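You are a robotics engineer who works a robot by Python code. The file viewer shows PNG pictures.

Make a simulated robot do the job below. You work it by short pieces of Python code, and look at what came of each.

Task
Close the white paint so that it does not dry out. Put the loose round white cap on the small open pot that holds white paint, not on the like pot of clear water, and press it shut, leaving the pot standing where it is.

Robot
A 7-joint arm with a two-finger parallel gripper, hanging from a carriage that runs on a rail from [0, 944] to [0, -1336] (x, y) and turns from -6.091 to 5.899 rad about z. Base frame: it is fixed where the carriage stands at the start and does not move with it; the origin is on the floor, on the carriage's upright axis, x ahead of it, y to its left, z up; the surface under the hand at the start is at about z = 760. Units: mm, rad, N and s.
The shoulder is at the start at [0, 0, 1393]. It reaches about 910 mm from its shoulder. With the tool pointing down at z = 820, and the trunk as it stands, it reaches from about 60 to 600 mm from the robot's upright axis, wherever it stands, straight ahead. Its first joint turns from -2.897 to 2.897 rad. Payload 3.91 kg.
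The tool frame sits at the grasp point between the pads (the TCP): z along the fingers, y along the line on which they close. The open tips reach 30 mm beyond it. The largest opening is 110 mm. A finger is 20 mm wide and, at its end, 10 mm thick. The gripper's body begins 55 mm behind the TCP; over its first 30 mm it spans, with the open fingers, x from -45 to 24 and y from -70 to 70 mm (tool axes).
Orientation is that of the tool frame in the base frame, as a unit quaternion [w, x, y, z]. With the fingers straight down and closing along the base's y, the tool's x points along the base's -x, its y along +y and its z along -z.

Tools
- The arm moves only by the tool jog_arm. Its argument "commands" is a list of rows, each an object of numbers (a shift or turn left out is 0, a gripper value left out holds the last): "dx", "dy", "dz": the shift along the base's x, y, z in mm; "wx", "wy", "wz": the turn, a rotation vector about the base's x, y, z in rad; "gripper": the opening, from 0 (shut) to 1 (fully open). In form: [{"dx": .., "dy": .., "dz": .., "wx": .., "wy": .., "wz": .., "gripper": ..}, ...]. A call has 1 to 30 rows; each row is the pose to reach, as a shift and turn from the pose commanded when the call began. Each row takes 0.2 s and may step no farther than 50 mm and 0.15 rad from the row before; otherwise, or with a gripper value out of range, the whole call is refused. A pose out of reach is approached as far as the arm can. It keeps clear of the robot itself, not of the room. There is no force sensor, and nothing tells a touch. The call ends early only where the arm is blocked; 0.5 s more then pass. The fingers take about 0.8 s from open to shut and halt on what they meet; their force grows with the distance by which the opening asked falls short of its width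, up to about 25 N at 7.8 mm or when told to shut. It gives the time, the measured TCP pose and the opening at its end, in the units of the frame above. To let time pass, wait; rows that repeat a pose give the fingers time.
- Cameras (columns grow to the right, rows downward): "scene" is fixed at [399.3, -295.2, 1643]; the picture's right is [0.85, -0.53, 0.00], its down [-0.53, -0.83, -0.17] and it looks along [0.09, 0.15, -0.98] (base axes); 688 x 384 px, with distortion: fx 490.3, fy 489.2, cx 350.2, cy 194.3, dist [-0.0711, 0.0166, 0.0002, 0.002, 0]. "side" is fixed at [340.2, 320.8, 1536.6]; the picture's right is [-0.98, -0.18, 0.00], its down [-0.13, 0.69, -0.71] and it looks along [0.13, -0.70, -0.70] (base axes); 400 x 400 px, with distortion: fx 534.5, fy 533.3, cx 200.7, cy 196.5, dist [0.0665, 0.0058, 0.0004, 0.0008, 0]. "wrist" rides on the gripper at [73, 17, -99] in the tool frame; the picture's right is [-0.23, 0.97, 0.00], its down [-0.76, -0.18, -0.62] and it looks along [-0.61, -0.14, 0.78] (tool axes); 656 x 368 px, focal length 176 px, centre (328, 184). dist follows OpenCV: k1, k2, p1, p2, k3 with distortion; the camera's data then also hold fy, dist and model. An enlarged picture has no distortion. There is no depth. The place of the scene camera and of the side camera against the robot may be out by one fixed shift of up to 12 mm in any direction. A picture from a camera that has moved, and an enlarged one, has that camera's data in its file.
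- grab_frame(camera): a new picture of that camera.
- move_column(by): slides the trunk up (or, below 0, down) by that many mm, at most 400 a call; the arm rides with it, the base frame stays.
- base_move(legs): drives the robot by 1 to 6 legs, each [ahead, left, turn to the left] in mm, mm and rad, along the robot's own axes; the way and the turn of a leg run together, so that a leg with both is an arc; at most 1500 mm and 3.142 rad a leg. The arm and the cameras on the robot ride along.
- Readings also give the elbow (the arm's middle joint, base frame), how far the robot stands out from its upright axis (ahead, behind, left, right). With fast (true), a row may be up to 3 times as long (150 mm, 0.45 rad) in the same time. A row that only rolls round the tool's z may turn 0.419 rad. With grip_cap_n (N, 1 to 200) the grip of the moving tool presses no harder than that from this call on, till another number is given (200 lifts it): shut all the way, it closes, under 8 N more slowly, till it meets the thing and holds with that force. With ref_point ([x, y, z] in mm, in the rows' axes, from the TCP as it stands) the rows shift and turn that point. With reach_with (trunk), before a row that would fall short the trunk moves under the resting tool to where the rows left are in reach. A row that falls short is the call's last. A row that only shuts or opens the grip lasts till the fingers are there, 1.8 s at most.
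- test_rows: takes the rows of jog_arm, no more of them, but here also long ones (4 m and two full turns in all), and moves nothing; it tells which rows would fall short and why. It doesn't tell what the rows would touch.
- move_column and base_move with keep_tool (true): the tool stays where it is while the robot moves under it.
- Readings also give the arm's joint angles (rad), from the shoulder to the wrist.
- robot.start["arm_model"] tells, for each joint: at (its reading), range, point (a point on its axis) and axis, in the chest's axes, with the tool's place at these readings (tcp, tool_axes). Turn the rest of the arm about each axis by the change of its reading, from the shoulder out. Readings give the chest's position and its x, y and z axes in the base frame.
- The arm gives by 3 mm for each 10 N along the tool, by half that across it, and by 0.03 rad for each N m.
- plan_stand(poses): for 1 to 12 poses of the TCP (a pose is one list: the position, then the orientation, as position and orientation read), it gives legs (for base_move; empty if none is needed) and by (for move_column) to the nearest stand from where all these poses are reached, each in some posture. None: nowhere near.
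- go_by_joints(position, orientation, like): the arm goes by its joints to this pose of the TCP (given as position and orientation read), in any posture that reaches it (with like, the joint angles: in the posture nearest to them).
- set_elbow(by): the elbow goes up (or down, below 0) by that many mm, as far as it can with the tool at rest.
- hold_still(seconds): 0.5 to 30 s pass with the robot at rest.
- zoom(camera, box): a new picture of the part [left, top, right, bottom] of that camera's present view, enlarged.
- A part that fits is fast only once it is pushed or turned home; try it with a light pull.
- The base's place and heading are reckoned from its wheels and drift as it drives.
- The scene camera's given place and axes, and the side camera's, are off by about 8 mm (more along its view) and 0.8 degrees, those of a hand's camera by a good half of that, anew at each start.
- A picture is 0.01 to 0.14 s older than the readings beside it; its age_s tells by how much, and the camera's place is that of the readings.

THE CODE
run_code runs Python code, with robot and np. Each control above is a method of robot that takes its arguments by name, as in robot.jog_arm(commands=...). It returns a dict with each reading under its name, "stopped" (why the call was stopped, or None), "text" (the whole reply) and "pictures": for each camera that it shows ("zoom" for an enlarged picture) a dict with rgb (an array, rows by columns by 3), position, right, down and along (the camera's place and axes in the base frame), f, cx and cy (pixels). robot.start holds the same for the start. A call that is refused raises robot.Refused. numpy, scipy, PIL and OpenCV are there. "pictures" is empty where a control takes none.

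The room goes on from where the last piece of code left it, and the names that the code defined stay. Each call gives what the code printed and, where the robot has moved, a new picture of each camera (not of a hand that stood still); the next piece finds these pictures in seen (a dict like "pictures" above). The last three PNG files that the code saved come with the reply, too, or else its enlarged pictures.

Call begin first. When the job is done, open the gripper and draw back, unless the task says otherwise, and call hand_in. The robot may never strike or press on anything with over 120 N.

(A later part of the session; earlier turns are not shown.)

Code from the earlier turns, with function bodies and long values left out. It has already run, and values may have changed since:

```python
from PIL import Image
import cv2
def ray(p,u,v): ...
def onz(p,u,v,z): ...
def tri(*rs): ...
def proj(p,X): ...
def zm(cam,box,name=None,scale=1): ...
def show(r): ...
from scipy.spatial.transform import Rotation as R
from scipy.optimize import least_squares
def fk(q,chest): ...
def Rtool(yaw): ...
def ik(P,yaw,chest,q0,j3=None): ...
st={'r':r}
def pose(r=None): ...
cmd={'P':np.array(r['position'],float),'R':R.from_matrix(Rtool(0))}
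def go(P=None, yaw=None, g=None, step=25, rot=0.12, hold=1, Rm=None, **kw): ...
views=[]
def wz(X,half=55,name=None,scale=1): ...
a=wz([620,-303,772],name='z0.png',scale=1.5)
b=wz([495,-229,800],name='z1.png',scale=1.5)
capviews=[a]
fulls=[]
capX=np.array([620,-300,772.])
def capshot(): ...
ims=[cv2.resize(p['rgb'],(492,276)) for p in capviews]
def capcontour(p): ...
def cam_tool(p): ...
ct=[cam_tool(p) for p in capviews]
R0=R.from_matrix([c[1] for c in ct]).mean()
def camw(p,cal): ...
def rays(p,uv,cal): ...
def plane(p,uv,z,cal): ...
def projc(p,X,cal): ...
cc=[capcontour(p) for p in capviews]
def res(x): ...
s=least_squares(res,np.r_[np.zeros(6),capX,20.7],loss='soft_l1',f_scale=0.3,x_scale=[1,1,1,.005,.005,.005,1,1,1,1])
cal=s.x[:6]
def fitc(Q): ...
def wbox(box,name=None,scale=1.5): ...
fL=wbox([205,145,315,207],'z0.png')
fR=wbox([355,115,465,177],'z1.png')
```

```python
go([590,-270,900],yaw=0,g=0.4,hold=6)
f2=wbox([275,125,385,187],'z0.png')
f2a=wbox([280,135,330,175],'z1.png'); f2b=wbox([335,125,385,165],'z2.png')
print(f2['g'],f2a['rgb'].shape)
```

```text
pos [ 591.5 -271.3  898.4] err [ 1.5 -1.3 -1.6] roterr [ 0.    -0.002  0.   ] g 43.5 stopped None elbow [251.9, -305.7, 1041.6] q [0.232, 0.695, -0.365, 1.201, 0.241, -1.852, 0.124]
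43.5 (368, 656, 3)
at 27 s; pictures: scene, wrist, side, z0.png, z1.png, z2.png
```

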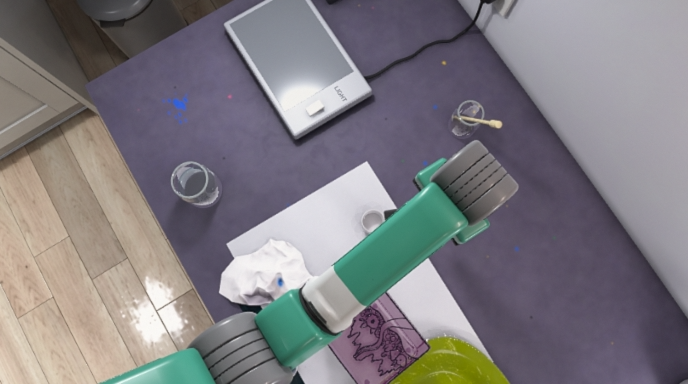

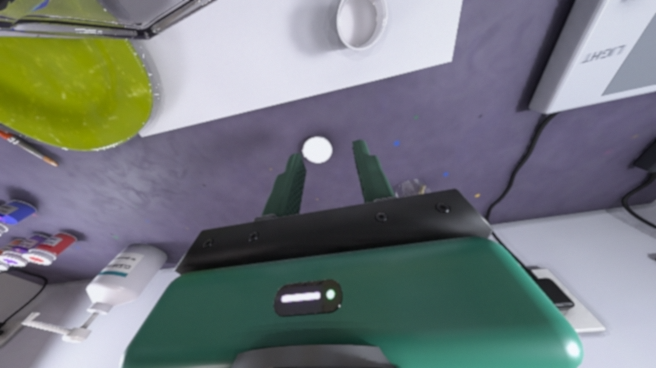

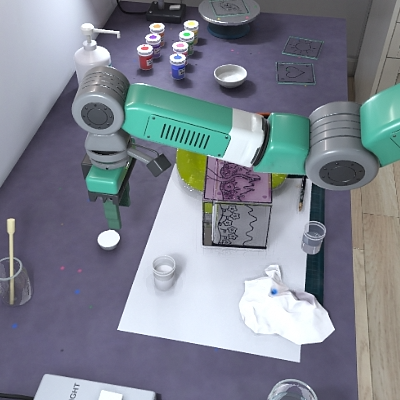

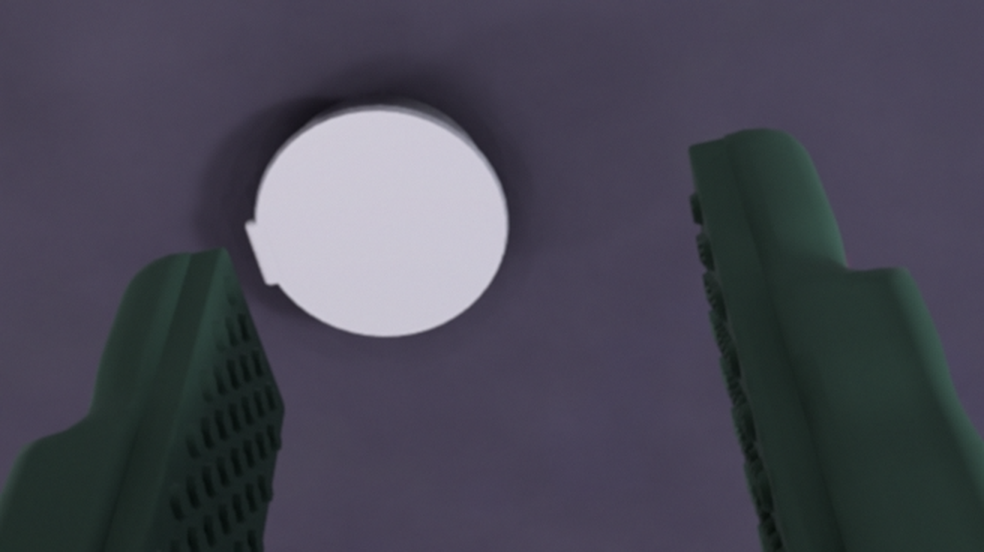

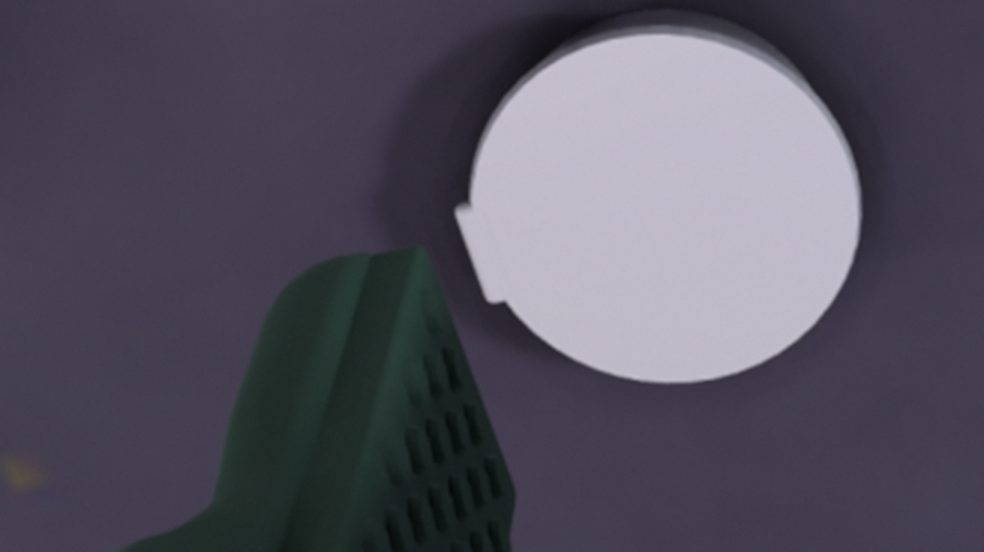

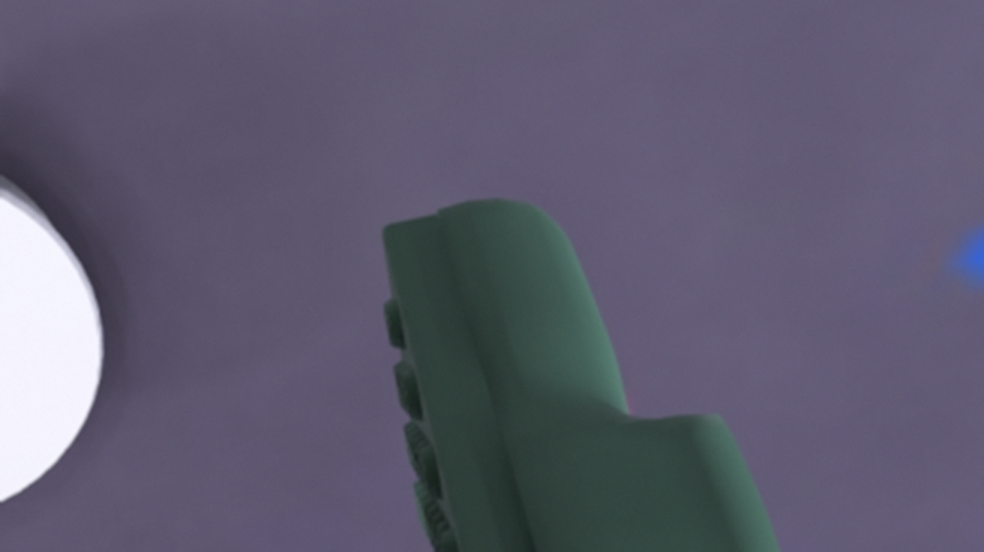

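```python
t0=np.array([73,16.8,-99.])
def campose_tcp(p):
    Cn=R.from_matrix(np.array([p['right'],p['down'],p['along']]).T)
    Rq=Cn*R0.inv(); return p['position']-Rq.apply(t0),Rq
for p in capviews: 
    a_,b_=campose_tcp(p); print(a_.round(1),p['tcp'][0],(b_*p['tcp'][1].inv()).as_rotvec().round(4))
def projt(p,X,cal):
    M=(R0*R.from_rotvec(cal[3:6])).as_matrix(); c=(np.atleast_2d(X)-t0-cal[:3])@M
    return np.c_[p['cx']+p['f']*c[:,0]/c[:,2],p['cy']+p['f']*c[:,1]/c[:,2]]
def planet(p,uv,z,cal):
    M=(R0*R.from_rotvec(cal[3:6])).as_matrix(); uv=np.atleast_2d(uv);o=t0+cal[:3]
    d=np.c_[(uv[:,0]-p['cx'])/p['f'],(uv[:,1]-p['cy'])/p['f'],np.ones(len(uv))]@M.T
    return o+d*((z-o[2])/d[:,2])[:,None]
tips=[(fL,1,-1,110,(534,137)),(fL,-1,-1,110,(613,291)),(fR,1,1,110,(341,157)),(fR,-1,1,110,(344,350)),(f2,1,-1,44,(226,248)),(f2,-1,-1,44,(285,408)),(f2,1,1,44,(689,146))]
capviews.append(f2); cc.append(capcontour(f2))
def res(x,verbose=False):
    cal=x[:6];e=[]
    for p,c in zip(capviews,cc):
        k=fitc(plane(p,c,x[8],cal)); e+= list((k[:2]-x[6:8])/0.7)+[(k[2]-x[9])/0.15]
    for p,sx,sy,g,uv in tips:
        e+=list((projt(p,[sx*x[10],sy*(g/2+x[11]),30],cal)[0]-np.array(uv)/1.5)/1.5)
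    return np.r_[e,cal[:3]/3,cal[3:]/0.006,(x[10]-10)/0.5,(x[11]-0.5)/0.7]
s=least_squares(res,np.r_[np.zeros(6),630,-295,765,20.7,10,0.5],x_scale=[1,1,1,.005,.005,.005,1,1,1,1,1,1],diff_step=None,jac='3-point')
print(s.x); print(s.fun.round(1))
print(np.sqrt(np.diag(np.linalg.inv(s.jac.T@s.jac))))
cal=s.x[:6]
```

```text
[ 559.1 -239.2  939.7] [ 559.4 -238.5  940.7] [ 0.001  0.001 -0.   ]
[ 598.7 -290.3  900.9] [ 599.3 -290.8  900.4] [-0.001  0.001  0.   ]
[ 615.9 -295.9  850.9] [ 613.9 -294.5  849.2] [-0.001 -0.    -0.002]
[ 614.3 -294.   849.3] [ 614.2 -295.1  848.8] [-0.     0.001  0.002]
[ 616.6 -295.2  848.8] [ 615.  -294.7  848.8] [ 0.    -0.001  0.   ]
[ 600.1 -300.4  899.7] [ 599.3 -300.3  898.5] [0.    0.    0.001]
[ 600.6 -300.   899.5] [ 599.7 -300.1  900.2] [-0.002 -0.     0.   ]
[ 614.9 -292.4  858.3] [ 614.1 -294.5  857.7] [-0.001 -0.002 -0.002]
[   2.652    0.201   -6.133    0.001    0.003    0.002  630.684 -295.035  771.857   20.641    9.79     0.466]
[-0.2  0.5  0.4  0.2  0.6  0.7  1.6 -2.3  0.8 -0.9  0.7  1.2  1.  -0.6 -1.   0.1  0.9  0.2  0.4 -0.6 -0.5 -1.   1.7 -0.7 -1.2 -0.9 -1.  -0.9 -0.3  0.2 -0.1
  0.5  0.5 -0.6 -1.2 -0.3 -0.6  0.5  1.1 -0.3  0.7  0.9  0.1 -2.   0.2  0.5  0.3 -0.4 -0. ]
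[0.644 0.524 0.668 0.004 0.003 0.002 0.347 0.283 1.052 0.123 0.104 0.204]
at 27 s; pictures: none, as the robot has not moved
```

```python
potX=np.array([505,-222,812.]); potviews=[]
def potshot(half=60):
    p=wz(potX,half=half); potviews.append(p); return p
for P,yaw in [([520,-222,890],0),([505,-222,870],0),([505,-222,875],-1.57),([505,-222,875],1.2)]:
    go(P,yaw,g=1.0,hold=4); potshot(70)
ims=[p['rgb'] for p in potviews]
Image.fromarray(np.vstack([np.hstack(ims[i:i+2]) for i in range(0,4,2)])).save('z0.png')
```

```text
pos [ 519.8 -223.8  887.8] err [-0.2 -1.8 -2.2] roterr [ 0.    -0.004  0.   ] g 110.2 stopped None elbow [194.6, -289.0, 994.1] q [0.244, 0.48, -0.433, 1.532, 0.211, -1.962, 0.229]
pos [ 504.4 -222.   870.2] err [-0.6  0.   0.2] roterr [ 0.    -0.004  0.   ] g 110.2 stopped None elbow [174.2, -291.4, 985.2] q [0.257, 0.424, -0.44, 1.56, 0.19, -1.939, 0.22]
pos [ 504.9 -222.4  872.3] err [-0.1 -0.4 -2.7] roterr [-0.003 -0.     0.005] g 110.2 stopped None elbow [174.8, -254.0, 981.4] q [0.026, 0.403, -0.127, 1.564, 0.052, -1.963, 1.681]
pos [ 504.8 -222.7  874.4] err [-0.2 -0.7 -0.6] roterr [-0.002 -0.001  0.001] g 110.2 stopped None elbow [183.7, -313.9, 992.7] q [0.422, 0.478, -0.681, 1.566, 0.312, -1.932, -0.885]
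at 40 s; pictures: scene, wrist, side, z0.png
```

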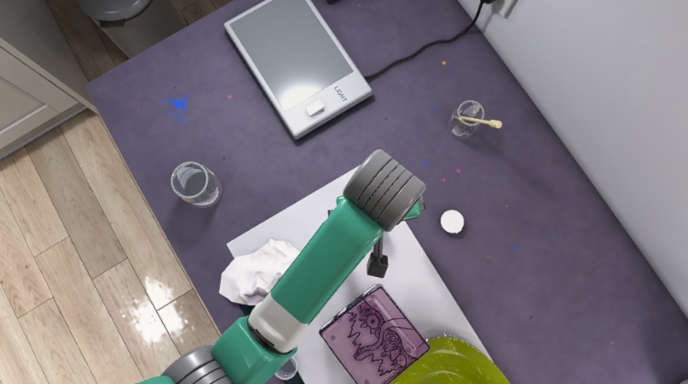

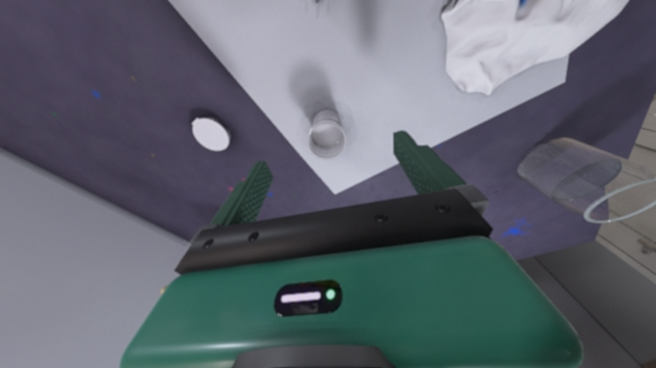

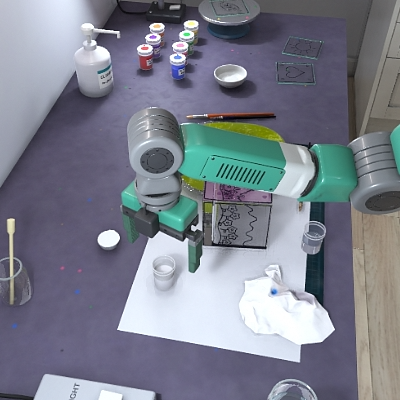

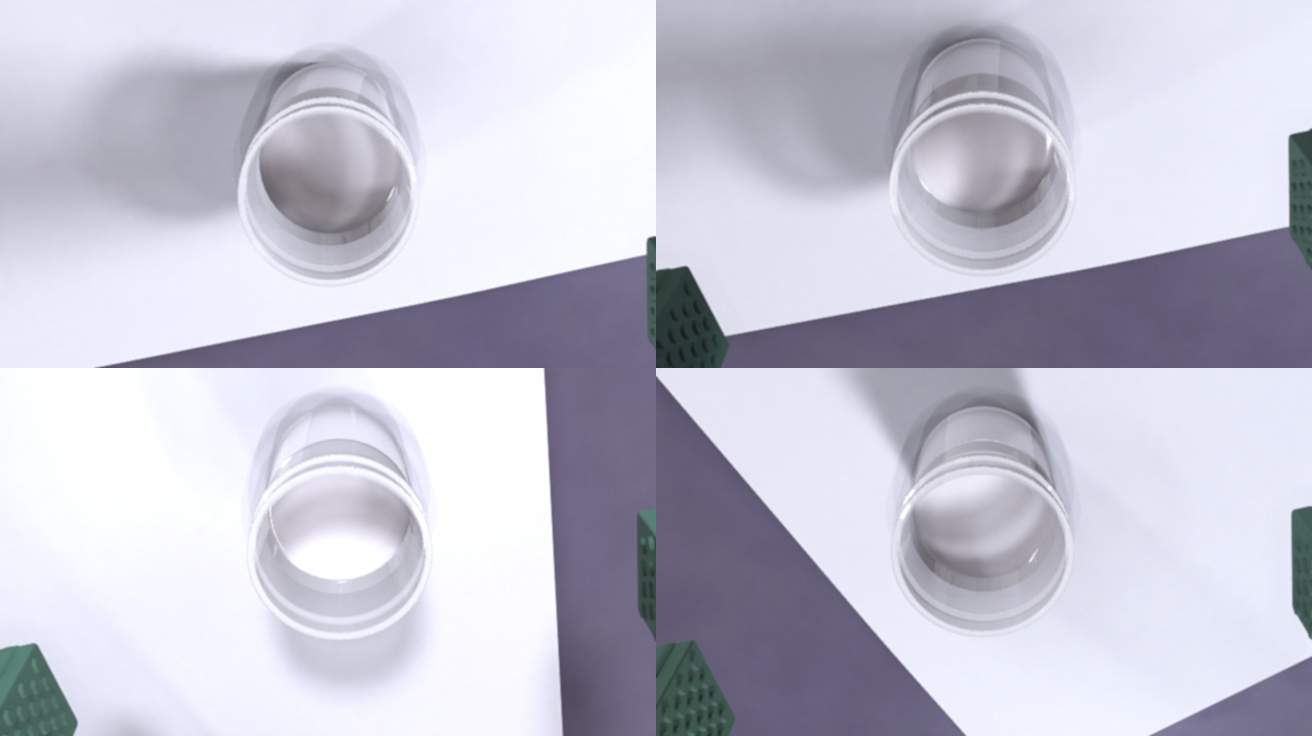

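```python
from scipy.ndimage import map_coordinates
from scipy.optimize import minimize
pp=[[(243,194),(414,194),(328,108),(330,281)],[(239,190),(415,190),(327,107),(327,271)],[(253,184),(428,184),(340,101),(340,267)],[(241,182),(413,182),(327,101),(327,264)]]
def r2(x):
    return np.concatenate([np.linalg.norm(plane(p,np.array(u,float),x[2],cal)[:,:2]-x[:2],axis=1)-x[3] for p,u in zip(potviews,pp)])
s2=least_squares(r2,[505,-222,812,19]); print(s2.x,s2.fun.round(1))
th=np.linspace(0,2*np.pi,180,endpoint=False)
def circ(c,r): return np.c_[c[0]+r*np.cos(th),c[1]+r*np.sin(th),np.full_like(th,c[2])]
def rect(p,c,z,half=32,res=10):
    g=np.arange(-half,half,1/res); X,Y=np.meshgrid(g,g)
    uv=projc(p,np.c_[c[0]+X.ravel(),c[1]-Y.ravel(),np.full(X.size,z)],cal).astype(np.float32)
    return cv2.remap(p['rgb'],uv[:,0].reshape(X.shape),uv[:,1].reshape(X.shape),cv2.INTER_CUBIC)
def ridge(p,x0,z):
    g=cv2.GaussianBlur(p['rgb'].astype(np.float32).mean(2),(0,0),0.7)
    def sm(c,r):
        uv=projc(p,circ([c[0],c[1],z],r),cal); return map_coordinates(g,[uv[:,1],uv[:,0]],order=1)
    f=lambda x:-np.mean(np.clip(2*sm(x,x[2])-sm(x,x[2]-1.3)-sm(x,x[2]+1.3),-40,40))
    return minimize(f,x0,method='Nelder-Mead',options=dict(initial_simplex=np.array(x0)+np.r_[np.zeros((1,3)),np.eye(3)*0.4])).x
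ims=[]
for p,u in zip(potviews,pp):
    k=fitc(plane(p,np.array(u,float),s2.x[2],cal)); k2=ridge(p,k,s2.x[2]); print(k,k2)
    im=rect(p,s2.x,s2.x[2],res=8).copy()
    for a_ in np.linspace(0,2*np.pi,36): cv2.circle(im,(int(256+8*(k2[0]-s2.x[0]+k2[2]*np.cos(a_))),int(256-8*(k2[1]-s2.x[1]+k2[2]*np.sin(a_)))),1,(255,0,0),-1)
    ims.append(im)
Image.fromarray(np.vstack([np.hstack(ims[i:i+2]) for i in range(0,4,2)])).save('z0.png')
```

```text
[ 506.34  -222.835  812.828   18.876] [-0.1 -0.2 -0.2  0.7 -0.1 -0.2  0.1 -0.  -0.6  0.4  0.3  0.2 -1.1  0.7  0.4 -0.2]
[ 506.953 -223.067   18.86 ] [ 506.816 -223.102   19.084]
[ 506.263 -222.879   18.813] [ 506.195 -222.99    18.958]
[ 506.828 -223.046   18.862] [ 506.665 -222.968   19.116]
[ 505.46  -222.504   18.792] [ 505.639 -222.435   18.893]
at 40 s; pictures: z0.png
```

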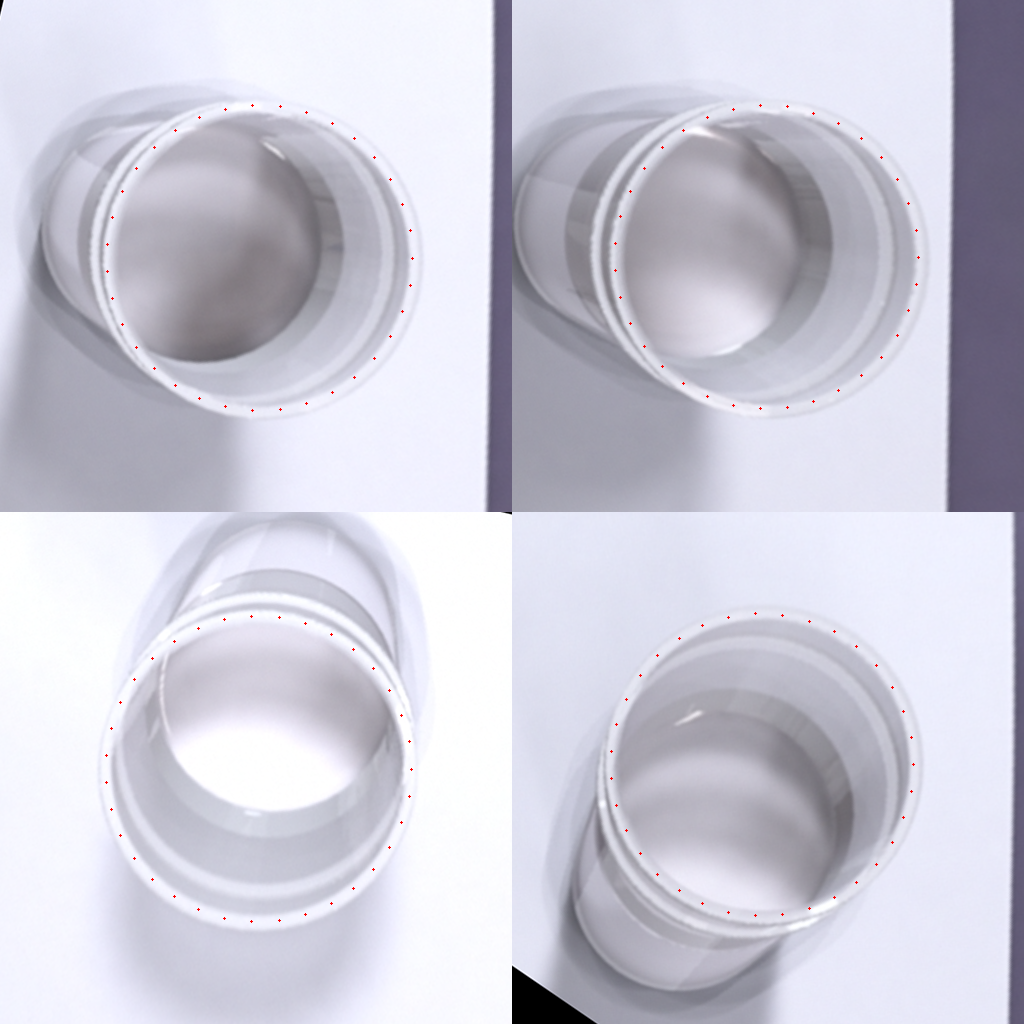

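```python
potX=np.array([506.3,-222.9,812.8]); capX=np.array([630.7,-295.0,771.9])
go([600,-285,880],yaw=0.0,g=0.55,hold=0)
go([630.7,-295,860],yaw=-1.57,hold=1)
go([630.7,-295,815],hold=4,step=15)
p=wz(capX,half=70,name='z0.png',scale=1.5)
c=capcontour(p)
print('world',fitc(plane(p,c,capX[2],cal)))
for z in [41,42,43,44,45]: print(z,fitc(planet(p,c,z,cal)))
sv=zm('side',[70,190,150,270],'z1.png',2)
```

```text
pos [ 599.2 -284.5  879.3] err [-0.8  0.5 -0.7] roterr [-0.002 -0.002  0.   ] g 60.6 stopped None elbow [255.4, -309.5, 1048.1] q [0.239, 0.712, -0.36, 1.108, 0.236, -1.78, 0.089]
pos [ 629.5 -295.7  857.7] err [-1.2 -0.7 -2.3] roterr [0.    0.    0.005] g 60.6 stopped None elbow [286.1, -275.8, 1078.0] q [0.073, 0.82, -0.035, 0.815, 0.024, -1.637, 1.522]
pos [ 629.8 -297.   814.3] err [-0.9 -2.  -0.7] roterr [0.    0.    0.005] g 60.6 stopped None elbow [291.9, -277.9, 1084.7] q [0.07, 0.848, -0.031, 0.635, 0.023, -1.485, 1.515]
world [ 630.37  -294.63    20.627]
41 [ 1.128  0.035 20.467]
42 [ 0.618 -0.081 20.607]
43 [ 0.108 -0.197 20.747]
44 [-0.402 -0.313 20.887]
45 [-0.912 -0.429 21.027]
at 47 s; pictures: scene, wrist, side, z0.png, z1.png
```

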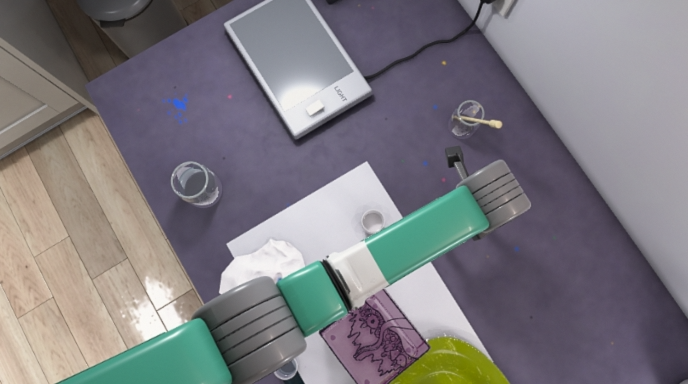

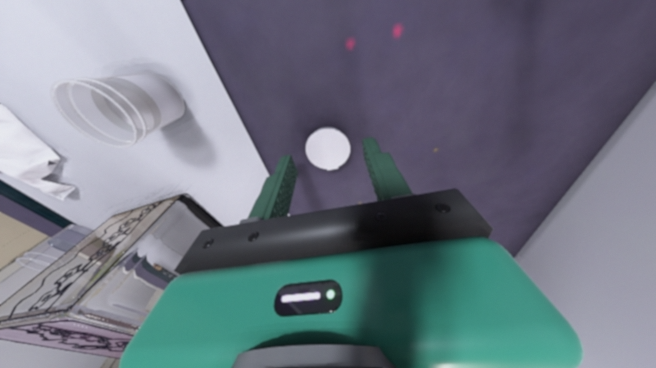

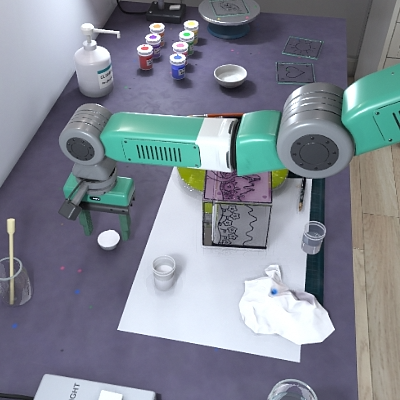

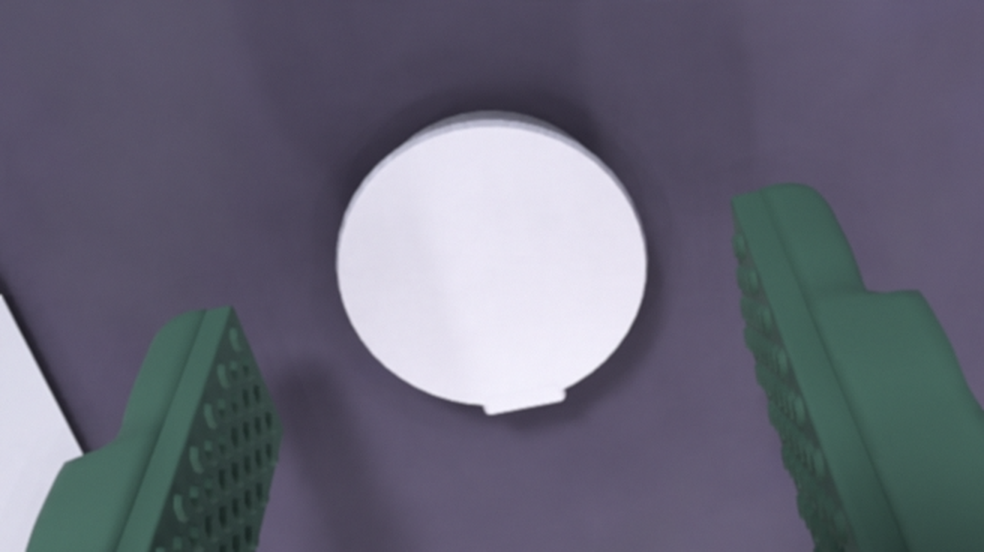

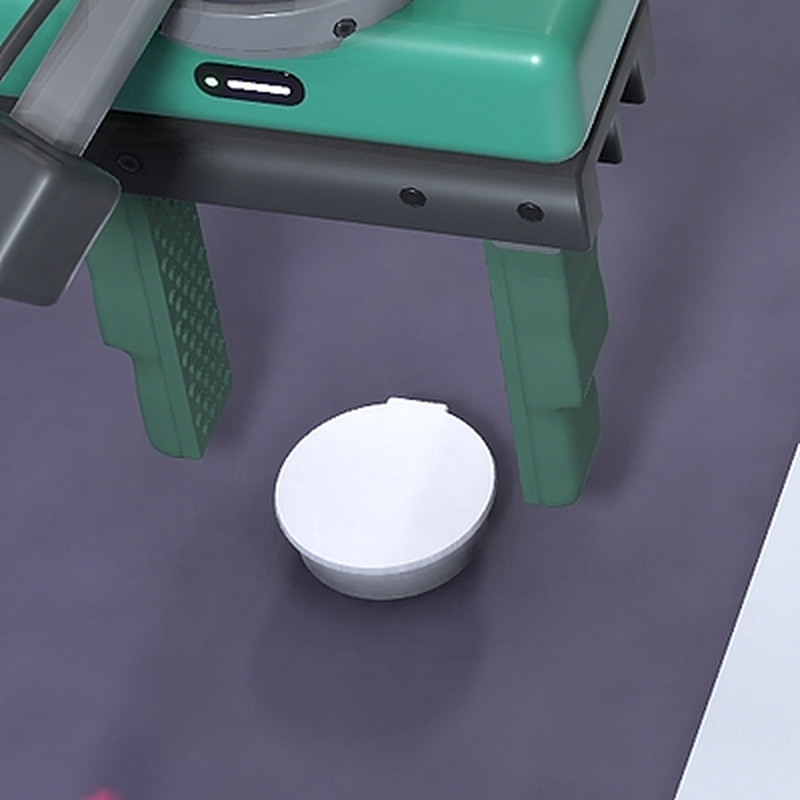

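```python
go([630.6,-294.6,797.6],hold=4,step=6)
p=wz(capX,half=70,name='z0.png',scale=1.5)
c=capcontour(p)
print('world',fitc(plane(p,c,capX[2],cal)))
for z in [23,24,25,26]: print(z,fitc(planet(p,c,z,cal)))
sv=zm('side',[70,200,150,280],'z1.png',2)
```

```text
pos [ 630.9 -294.8  796.7] err [ 0.3 -0.2 -0.9] roterr [0.    0.    0.005] g 60.6 stopped None elbow [296.0, -278.1, 1097.6] q [0.066, 0.881, -0.03, 0.522, 0.023, -1.405, 1.515]
world [ 630.297 -295.371   20.77 ]
23 [ 0.569 -0.106 20.476]
24 [-0.017 -0.239 20.636]
25 [-0.603 -0.372 20.796]
26 [-1.19  -0.505 20.956]
at 49 s; pictures: scene, wrist, side, z0.png, z1.png
```

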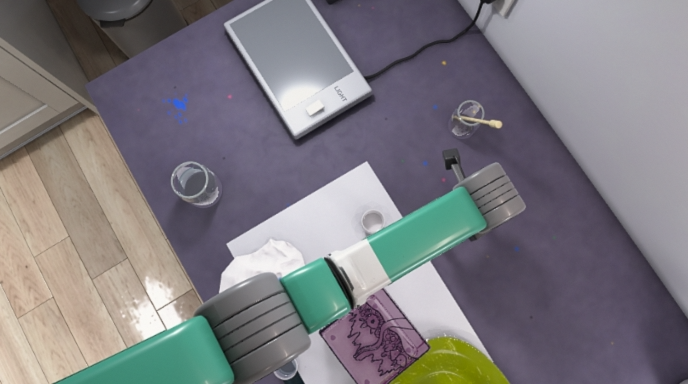

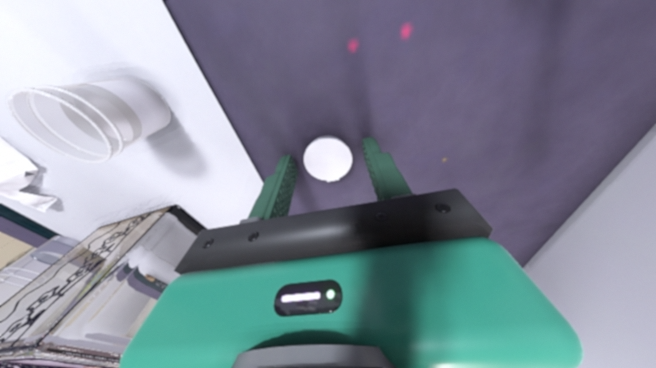

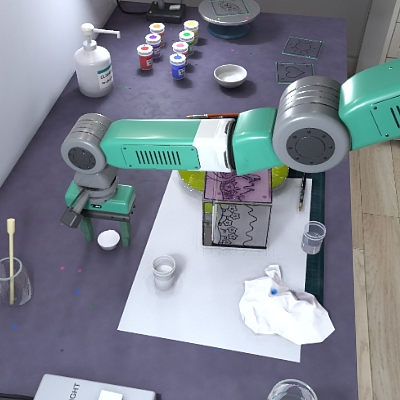

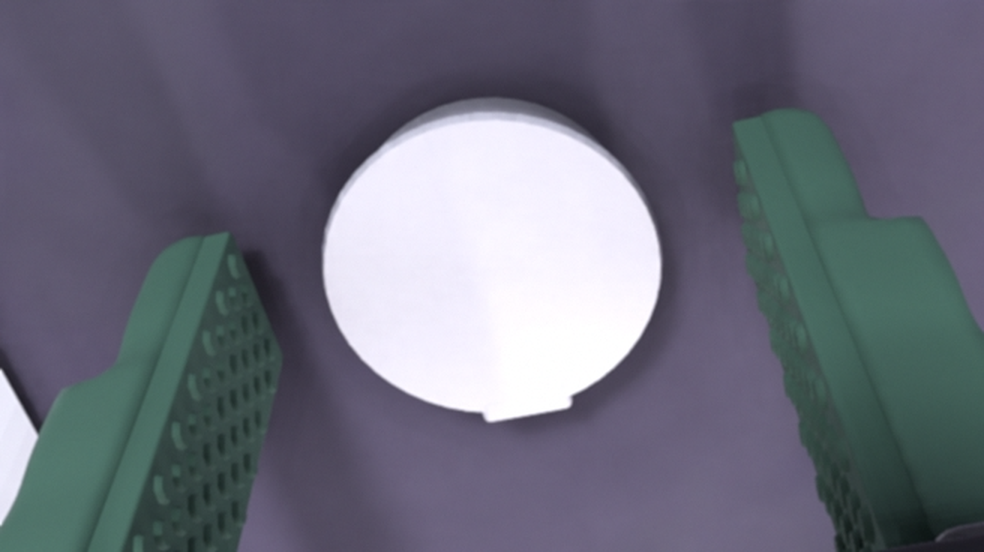

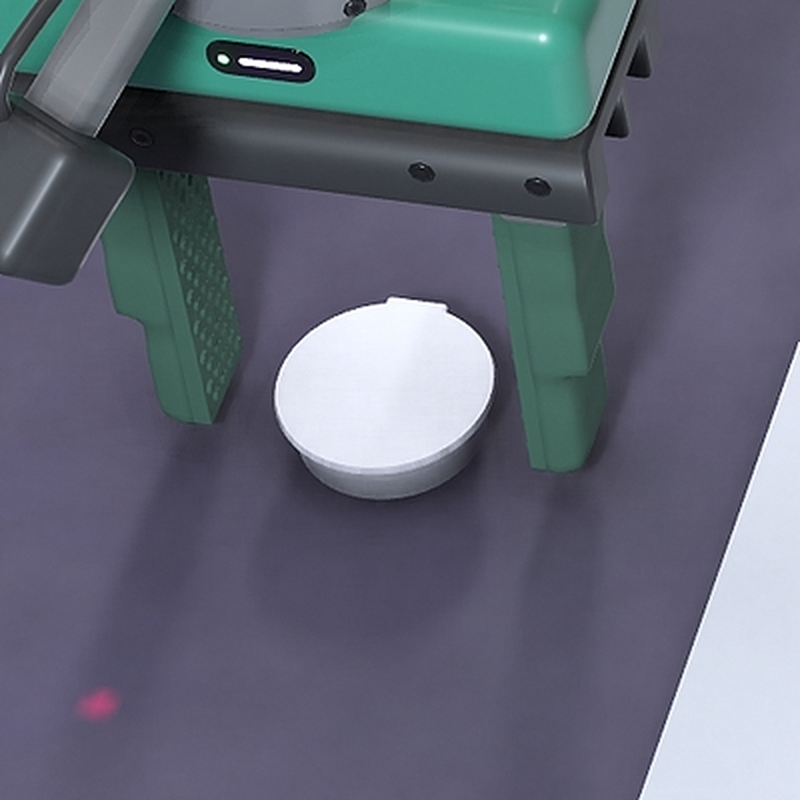

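```python
go([630.6,-294.6,798.2],hold=2)
go(g=0.0,hold=6,grip_cap_n=7)
p=wz(capX,half=70,name='z0.png',scale=1.5)
c=capcontour(p)
for z in [23,24,25,26]: print(z,fitc(planet(p,c,z,cal)))
sv=zm('side',[70,200,150,280],'z1.png',2)
```

```text
pos [ 630.  -294.8  798.6] err [-0.6 -0.2  0.4] roterr [0.    0.    0.005] g 60.6 stopped None elbow [294.1, -276.7, 1093.5] q [0.066, 0.88, -0.03, 0.529, 0.023, -1.41, 1.517]
pos [ 630.  -294.9  798.7] err [-0.6 -0.3  0.5] roterr [0.    0.    0.005] g 40.7 stopped None elbow [294.1, -276.7, 1093.5] q [0.066, 0.88, -0.03, 0.529, 0.023, -1.408, 1.517]
23 [ 1.092  0.247 20.265]
24 [ 0.511  0.116 20.424]
25 [-0.071 -0.015 20.583]
26 [-0.653 -0.145 20.742]
at 52 s; pictures: scene, wrist, side, z0.png, z1.png
```

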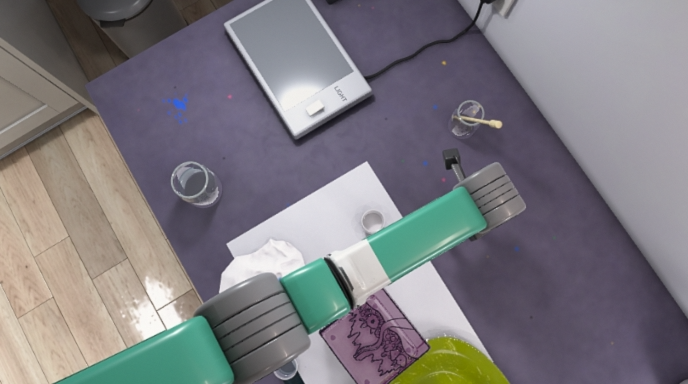

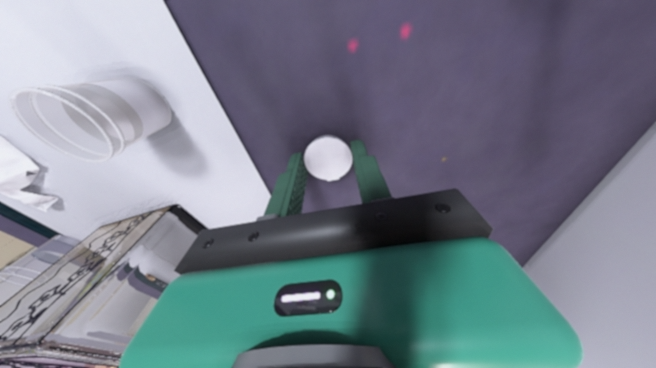

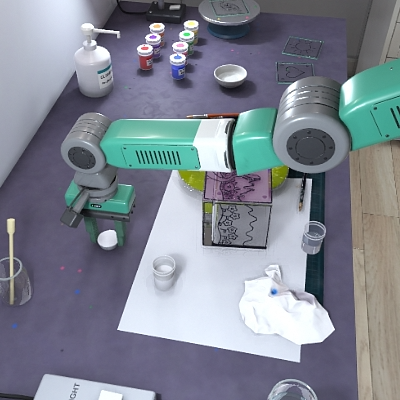

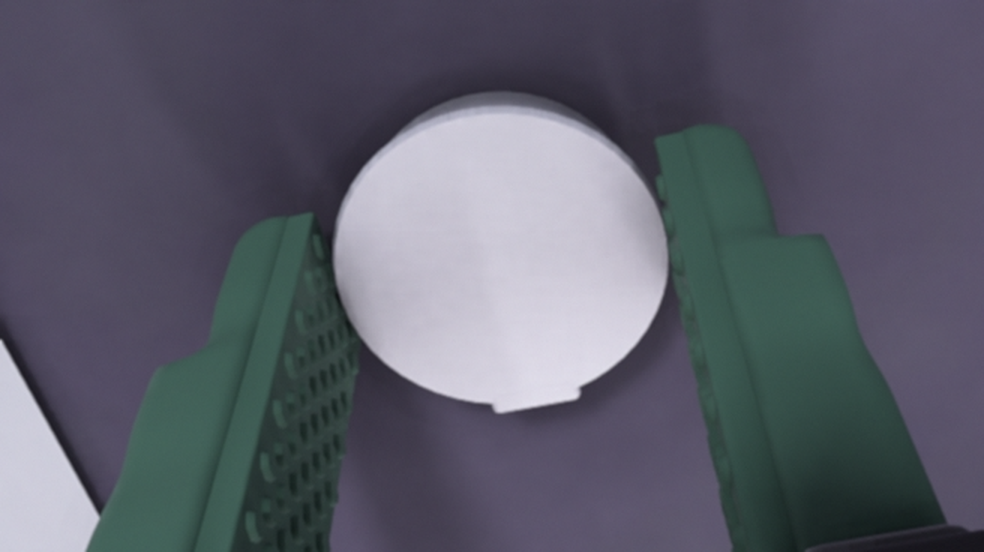

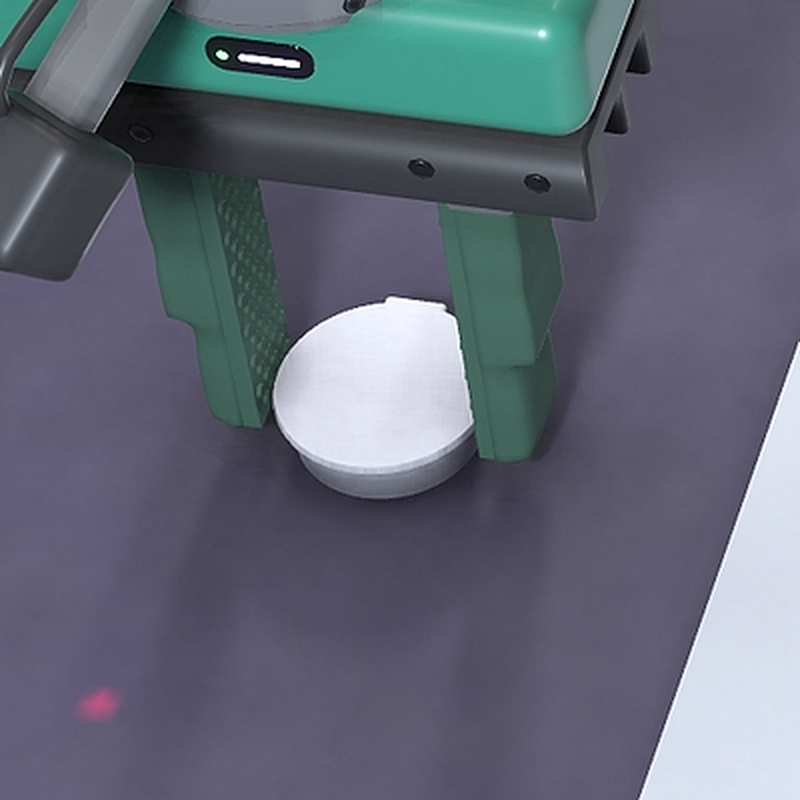

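```python
held0=p
go([630.6,-294.6,815],hold=1,step=5)
go([620,-290,875],hold=3,step=15)
P,Rq=pose(); capX=P+Rq.apply([0,0,25.3])
p=wbox([257,118,397,196],'z0.png')
c=capcontour(p)
for z in [24,25,26]: print(z,fitc(planet(p,c,z,cal)))
u,v=proj(robot.start['pictures']['side'],capX-[10,8,0]); print(u,v)
sv=zm('side',[int(u-40),int(v-40),int(u+40),int(v+40)],'z1.png',2)
```

```text
pos [ 630.2 -295.2  813. ] err [-0.4 -0.6 -2. ] roterr [0.    0.    0.005] g 40.7 stopped None elbow [291.3, -279.0, 1083.2] q [0.068, 0.846, -0.03, 0.635, 0.021, -1.484, 1.517]
pos [ 618.2 -291.   874.8] err [-1.8 -1.  -0.2] roterr [0.    0.    0.005] g 40.7 stopped None elbow [275.9, -279.5, 1064.6] q [0.087, 0.77, -0.072, 0.955, 0.051, -1.726, 1.538]
24 [ 0.513  0.098 20.482]
25 [-0.069 -0.033 20.64 ]
26 [-0.652 -0.164 20.799]
114.88969883830511 210.95857532241618
at 55 s; pictures: scene, wrist, side, z0.png, z1.png
```

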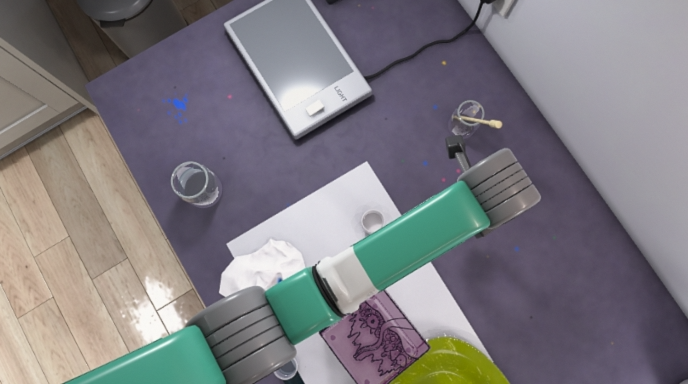

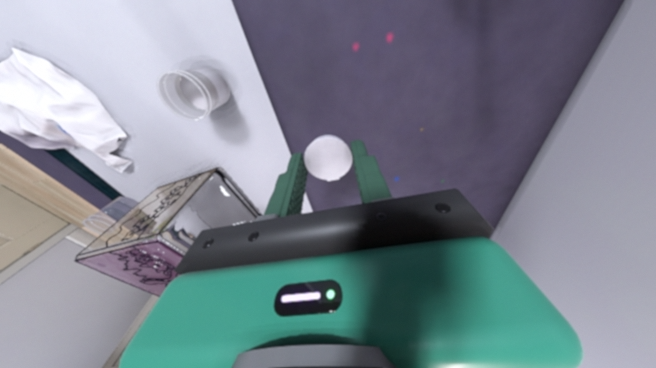

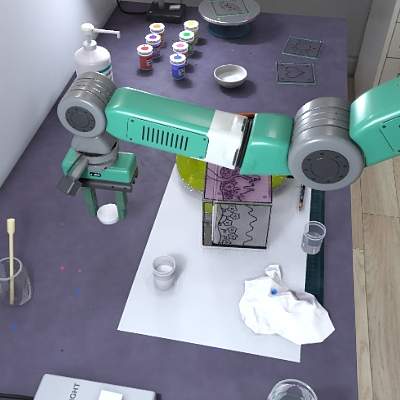

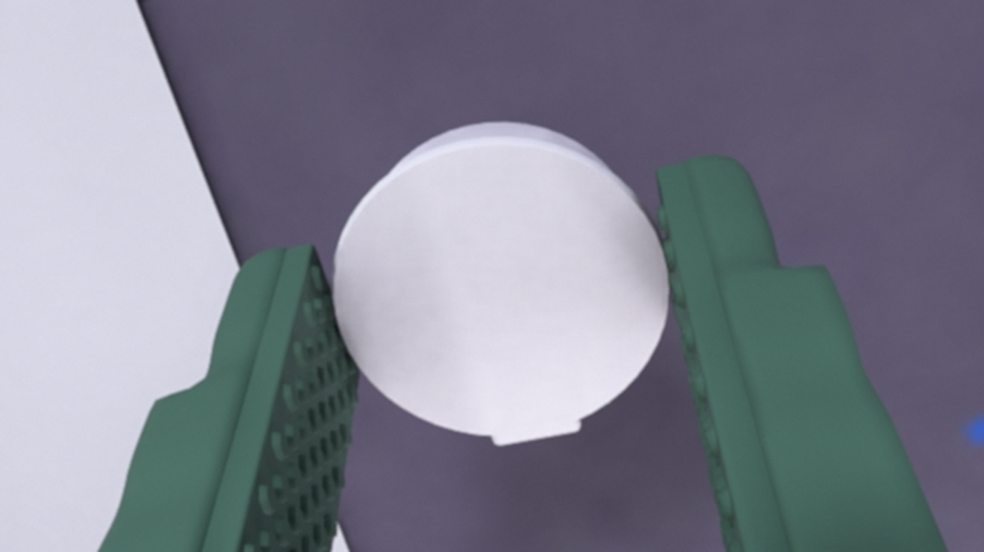

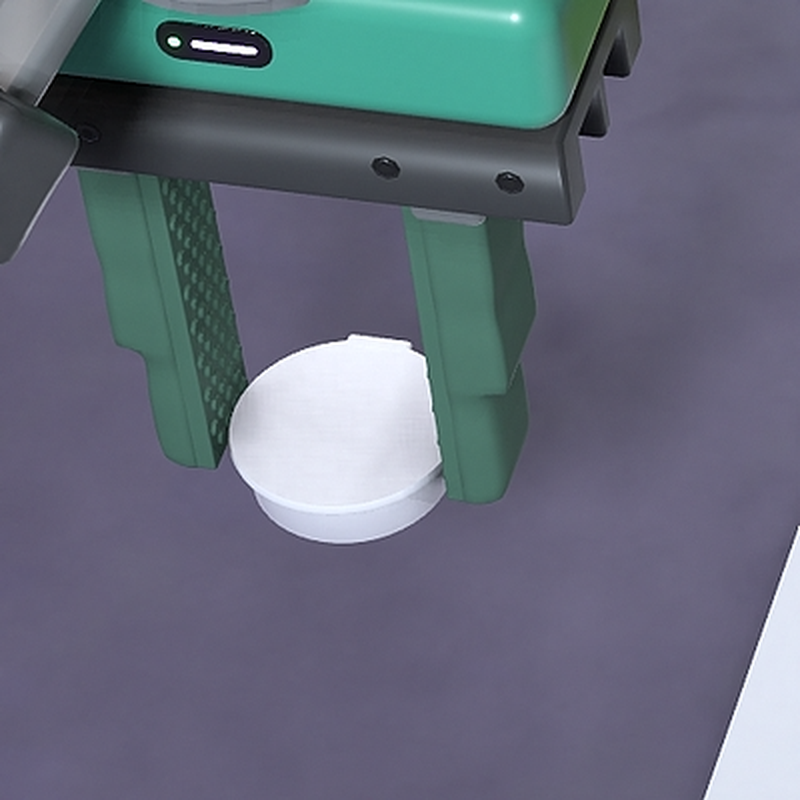

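```python
go([560,-250,890],yaw=-0.6,hold=0,step=15,rot=0.1)
go([506.3,-222.9,885],yaw=0,hold=0,step=15,rot=0.1)
go([506.3,-222.9,872],hold=4,step=6)
p=wbox([257,100,397,196],'z0.png')
sv=zm('side',[130,220,200,290],'z1.png',2)
```

```text
pos [ 559.5 -251.1  888.5] err [-0.5 -1.1 -1.5] roterr [ 0.001 -0.003 -0.001] g 40.7 stopped None elbow [224.5, -284.0, 1014.8] q [0.157, 0.579, -0.262, 1.347, 0.152, -1.904, 0.714]
pos [ 506.9 -222.9  883.2] err [ 0.6  0.  -1.8] roterr [-0.002 -0.002  0.   ] g 40.7 stopped None elbow [182.7, -283.6, 984.5] q [0.227, 0.438, -0.396, 1.576, 0.178, -1.977, 0.208]
pos [ 506.8 -223.6  870.8] err [ 0.5 -0.7 -1.2] roterr [-0.002 -0.002 -0.002] g 40.7 stopped None elbow [178.1, -286.9, 984.3] q [0.227, 0.428, -0.396, 1.555, 0.173, -1.946, 0.206]
at 61 s; pictures: scene, wrist, side, z0.png, z1.png
```

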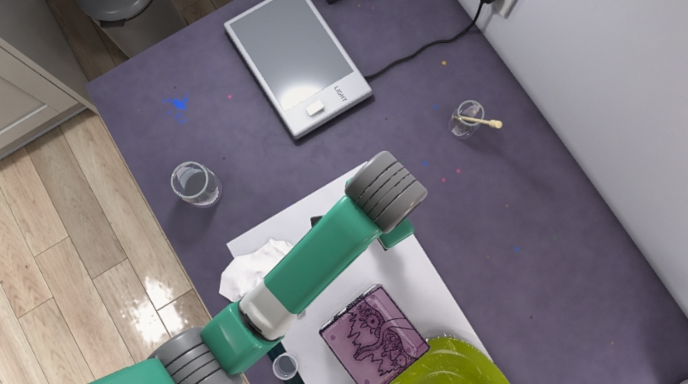

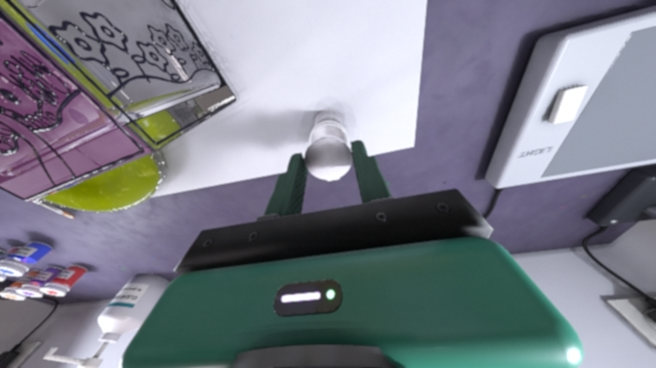

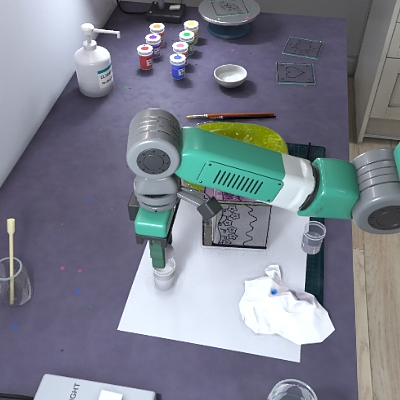

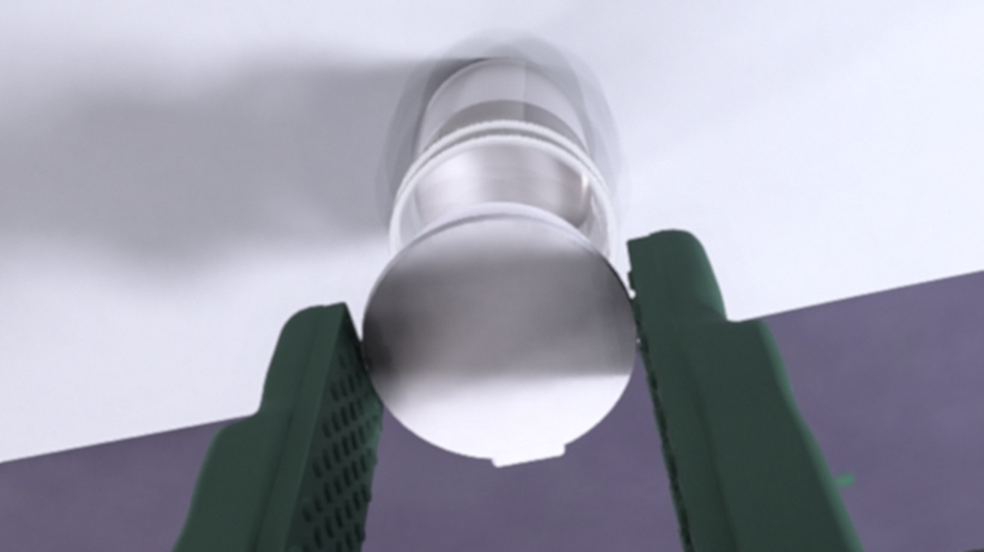

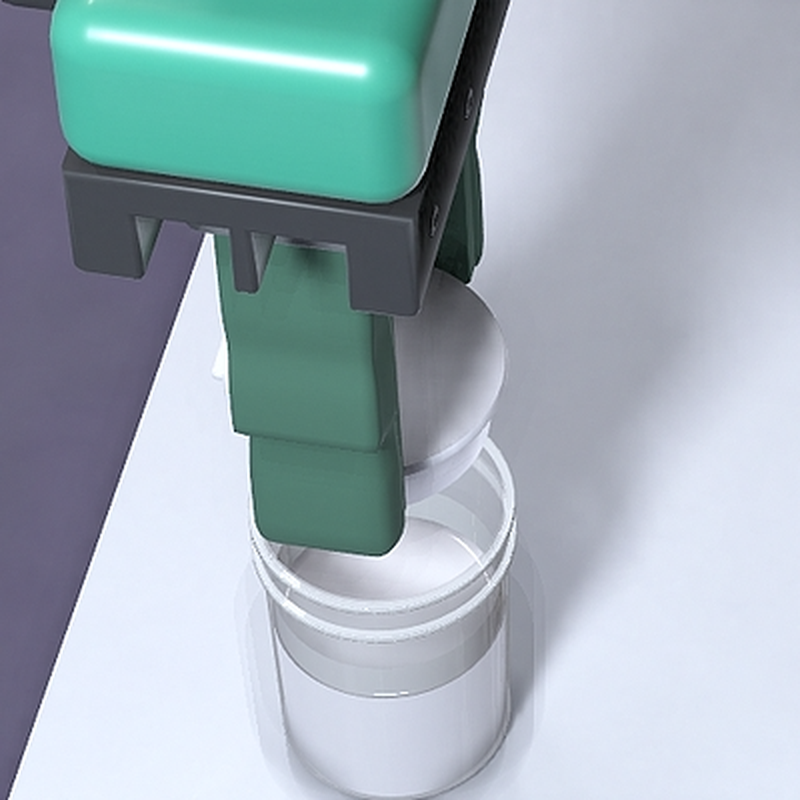

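```python
go([506.3,-222.9,856],hold=5,step=5)
p=wbox([278,118,378,186],None)
def overlay(p,items,name,scale=2):
    im=cv2.resize(p['rgb'],None,fx=scale,fy=scale,interpolation=cv2.INTER_CUBIC)
    for uv,col in items:
        for u,v in uv[::4]: cv2.circle(im,(int(round((u+.5)*scale-.5)),int(round((v+.5)*scale-.5))),1,col,-1)
    Image.fromarray(im).save(name)
zt=856-0.7-812.8
overlay(p,[(projt(p,circ([0,0,zt],19.0),cal),(255,0,0)),(projt(p,circ([-0.2,0,25.2],20.64),cal),(0,0,255))],'z0.png')
sv=zm('side',[140,240,190,290],'z1.png',2.5)
g=cv2.GaussianBlur(p['rgb'].astype(np.float32).mean(2),(0,0),0.7)
def ridget(p,z,x0=(0,0),r0=19.0,amax=1.2):
    g=cv2.GaussianBlur(p['rgb'].astype(np.float32).mean(2),(0,0),0.7)
    a=np.linspace(-amax,amax,80)+0.22
    def sm(c,r):
        uv=projt(p,np.c_[c[0]+r*np.cos(a),c[1]+r*np.sin(a),np.full_like(a,z)],cal); return map_coordinates(g,[uv[:,1],uv[:,0]],order=1)
    f=lambda x:-np.mean(np.clip(2*sm(x,r0)-sm(x,r0-1.3)-sm(x,r0+1.3),-40,40))
    return minimize(f,x0,method='Nelder-Mead',options=dict(initial_simplex=np.array(x0)+np.r_[np.zeros((1,2)),np.eye(2)*0.4])).x
print(zt,ridget(p,zt,amax=0.9))
```

```text
pos [ 506.1 -224.4  854.3] err [-0.2 -1.5 -1.7] roterr [-0.002 -0.002 -0.002] g 40.7 stopped None elbow [174.6, -282.8, 981.9] q [0.227, 0.415, -0.398, 1.522, 0.166, -1.904, 0.199]
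42.5 [0.  0.4]
at 63 s; pictures: scene, wrist, side, z0.png, z1.png
```

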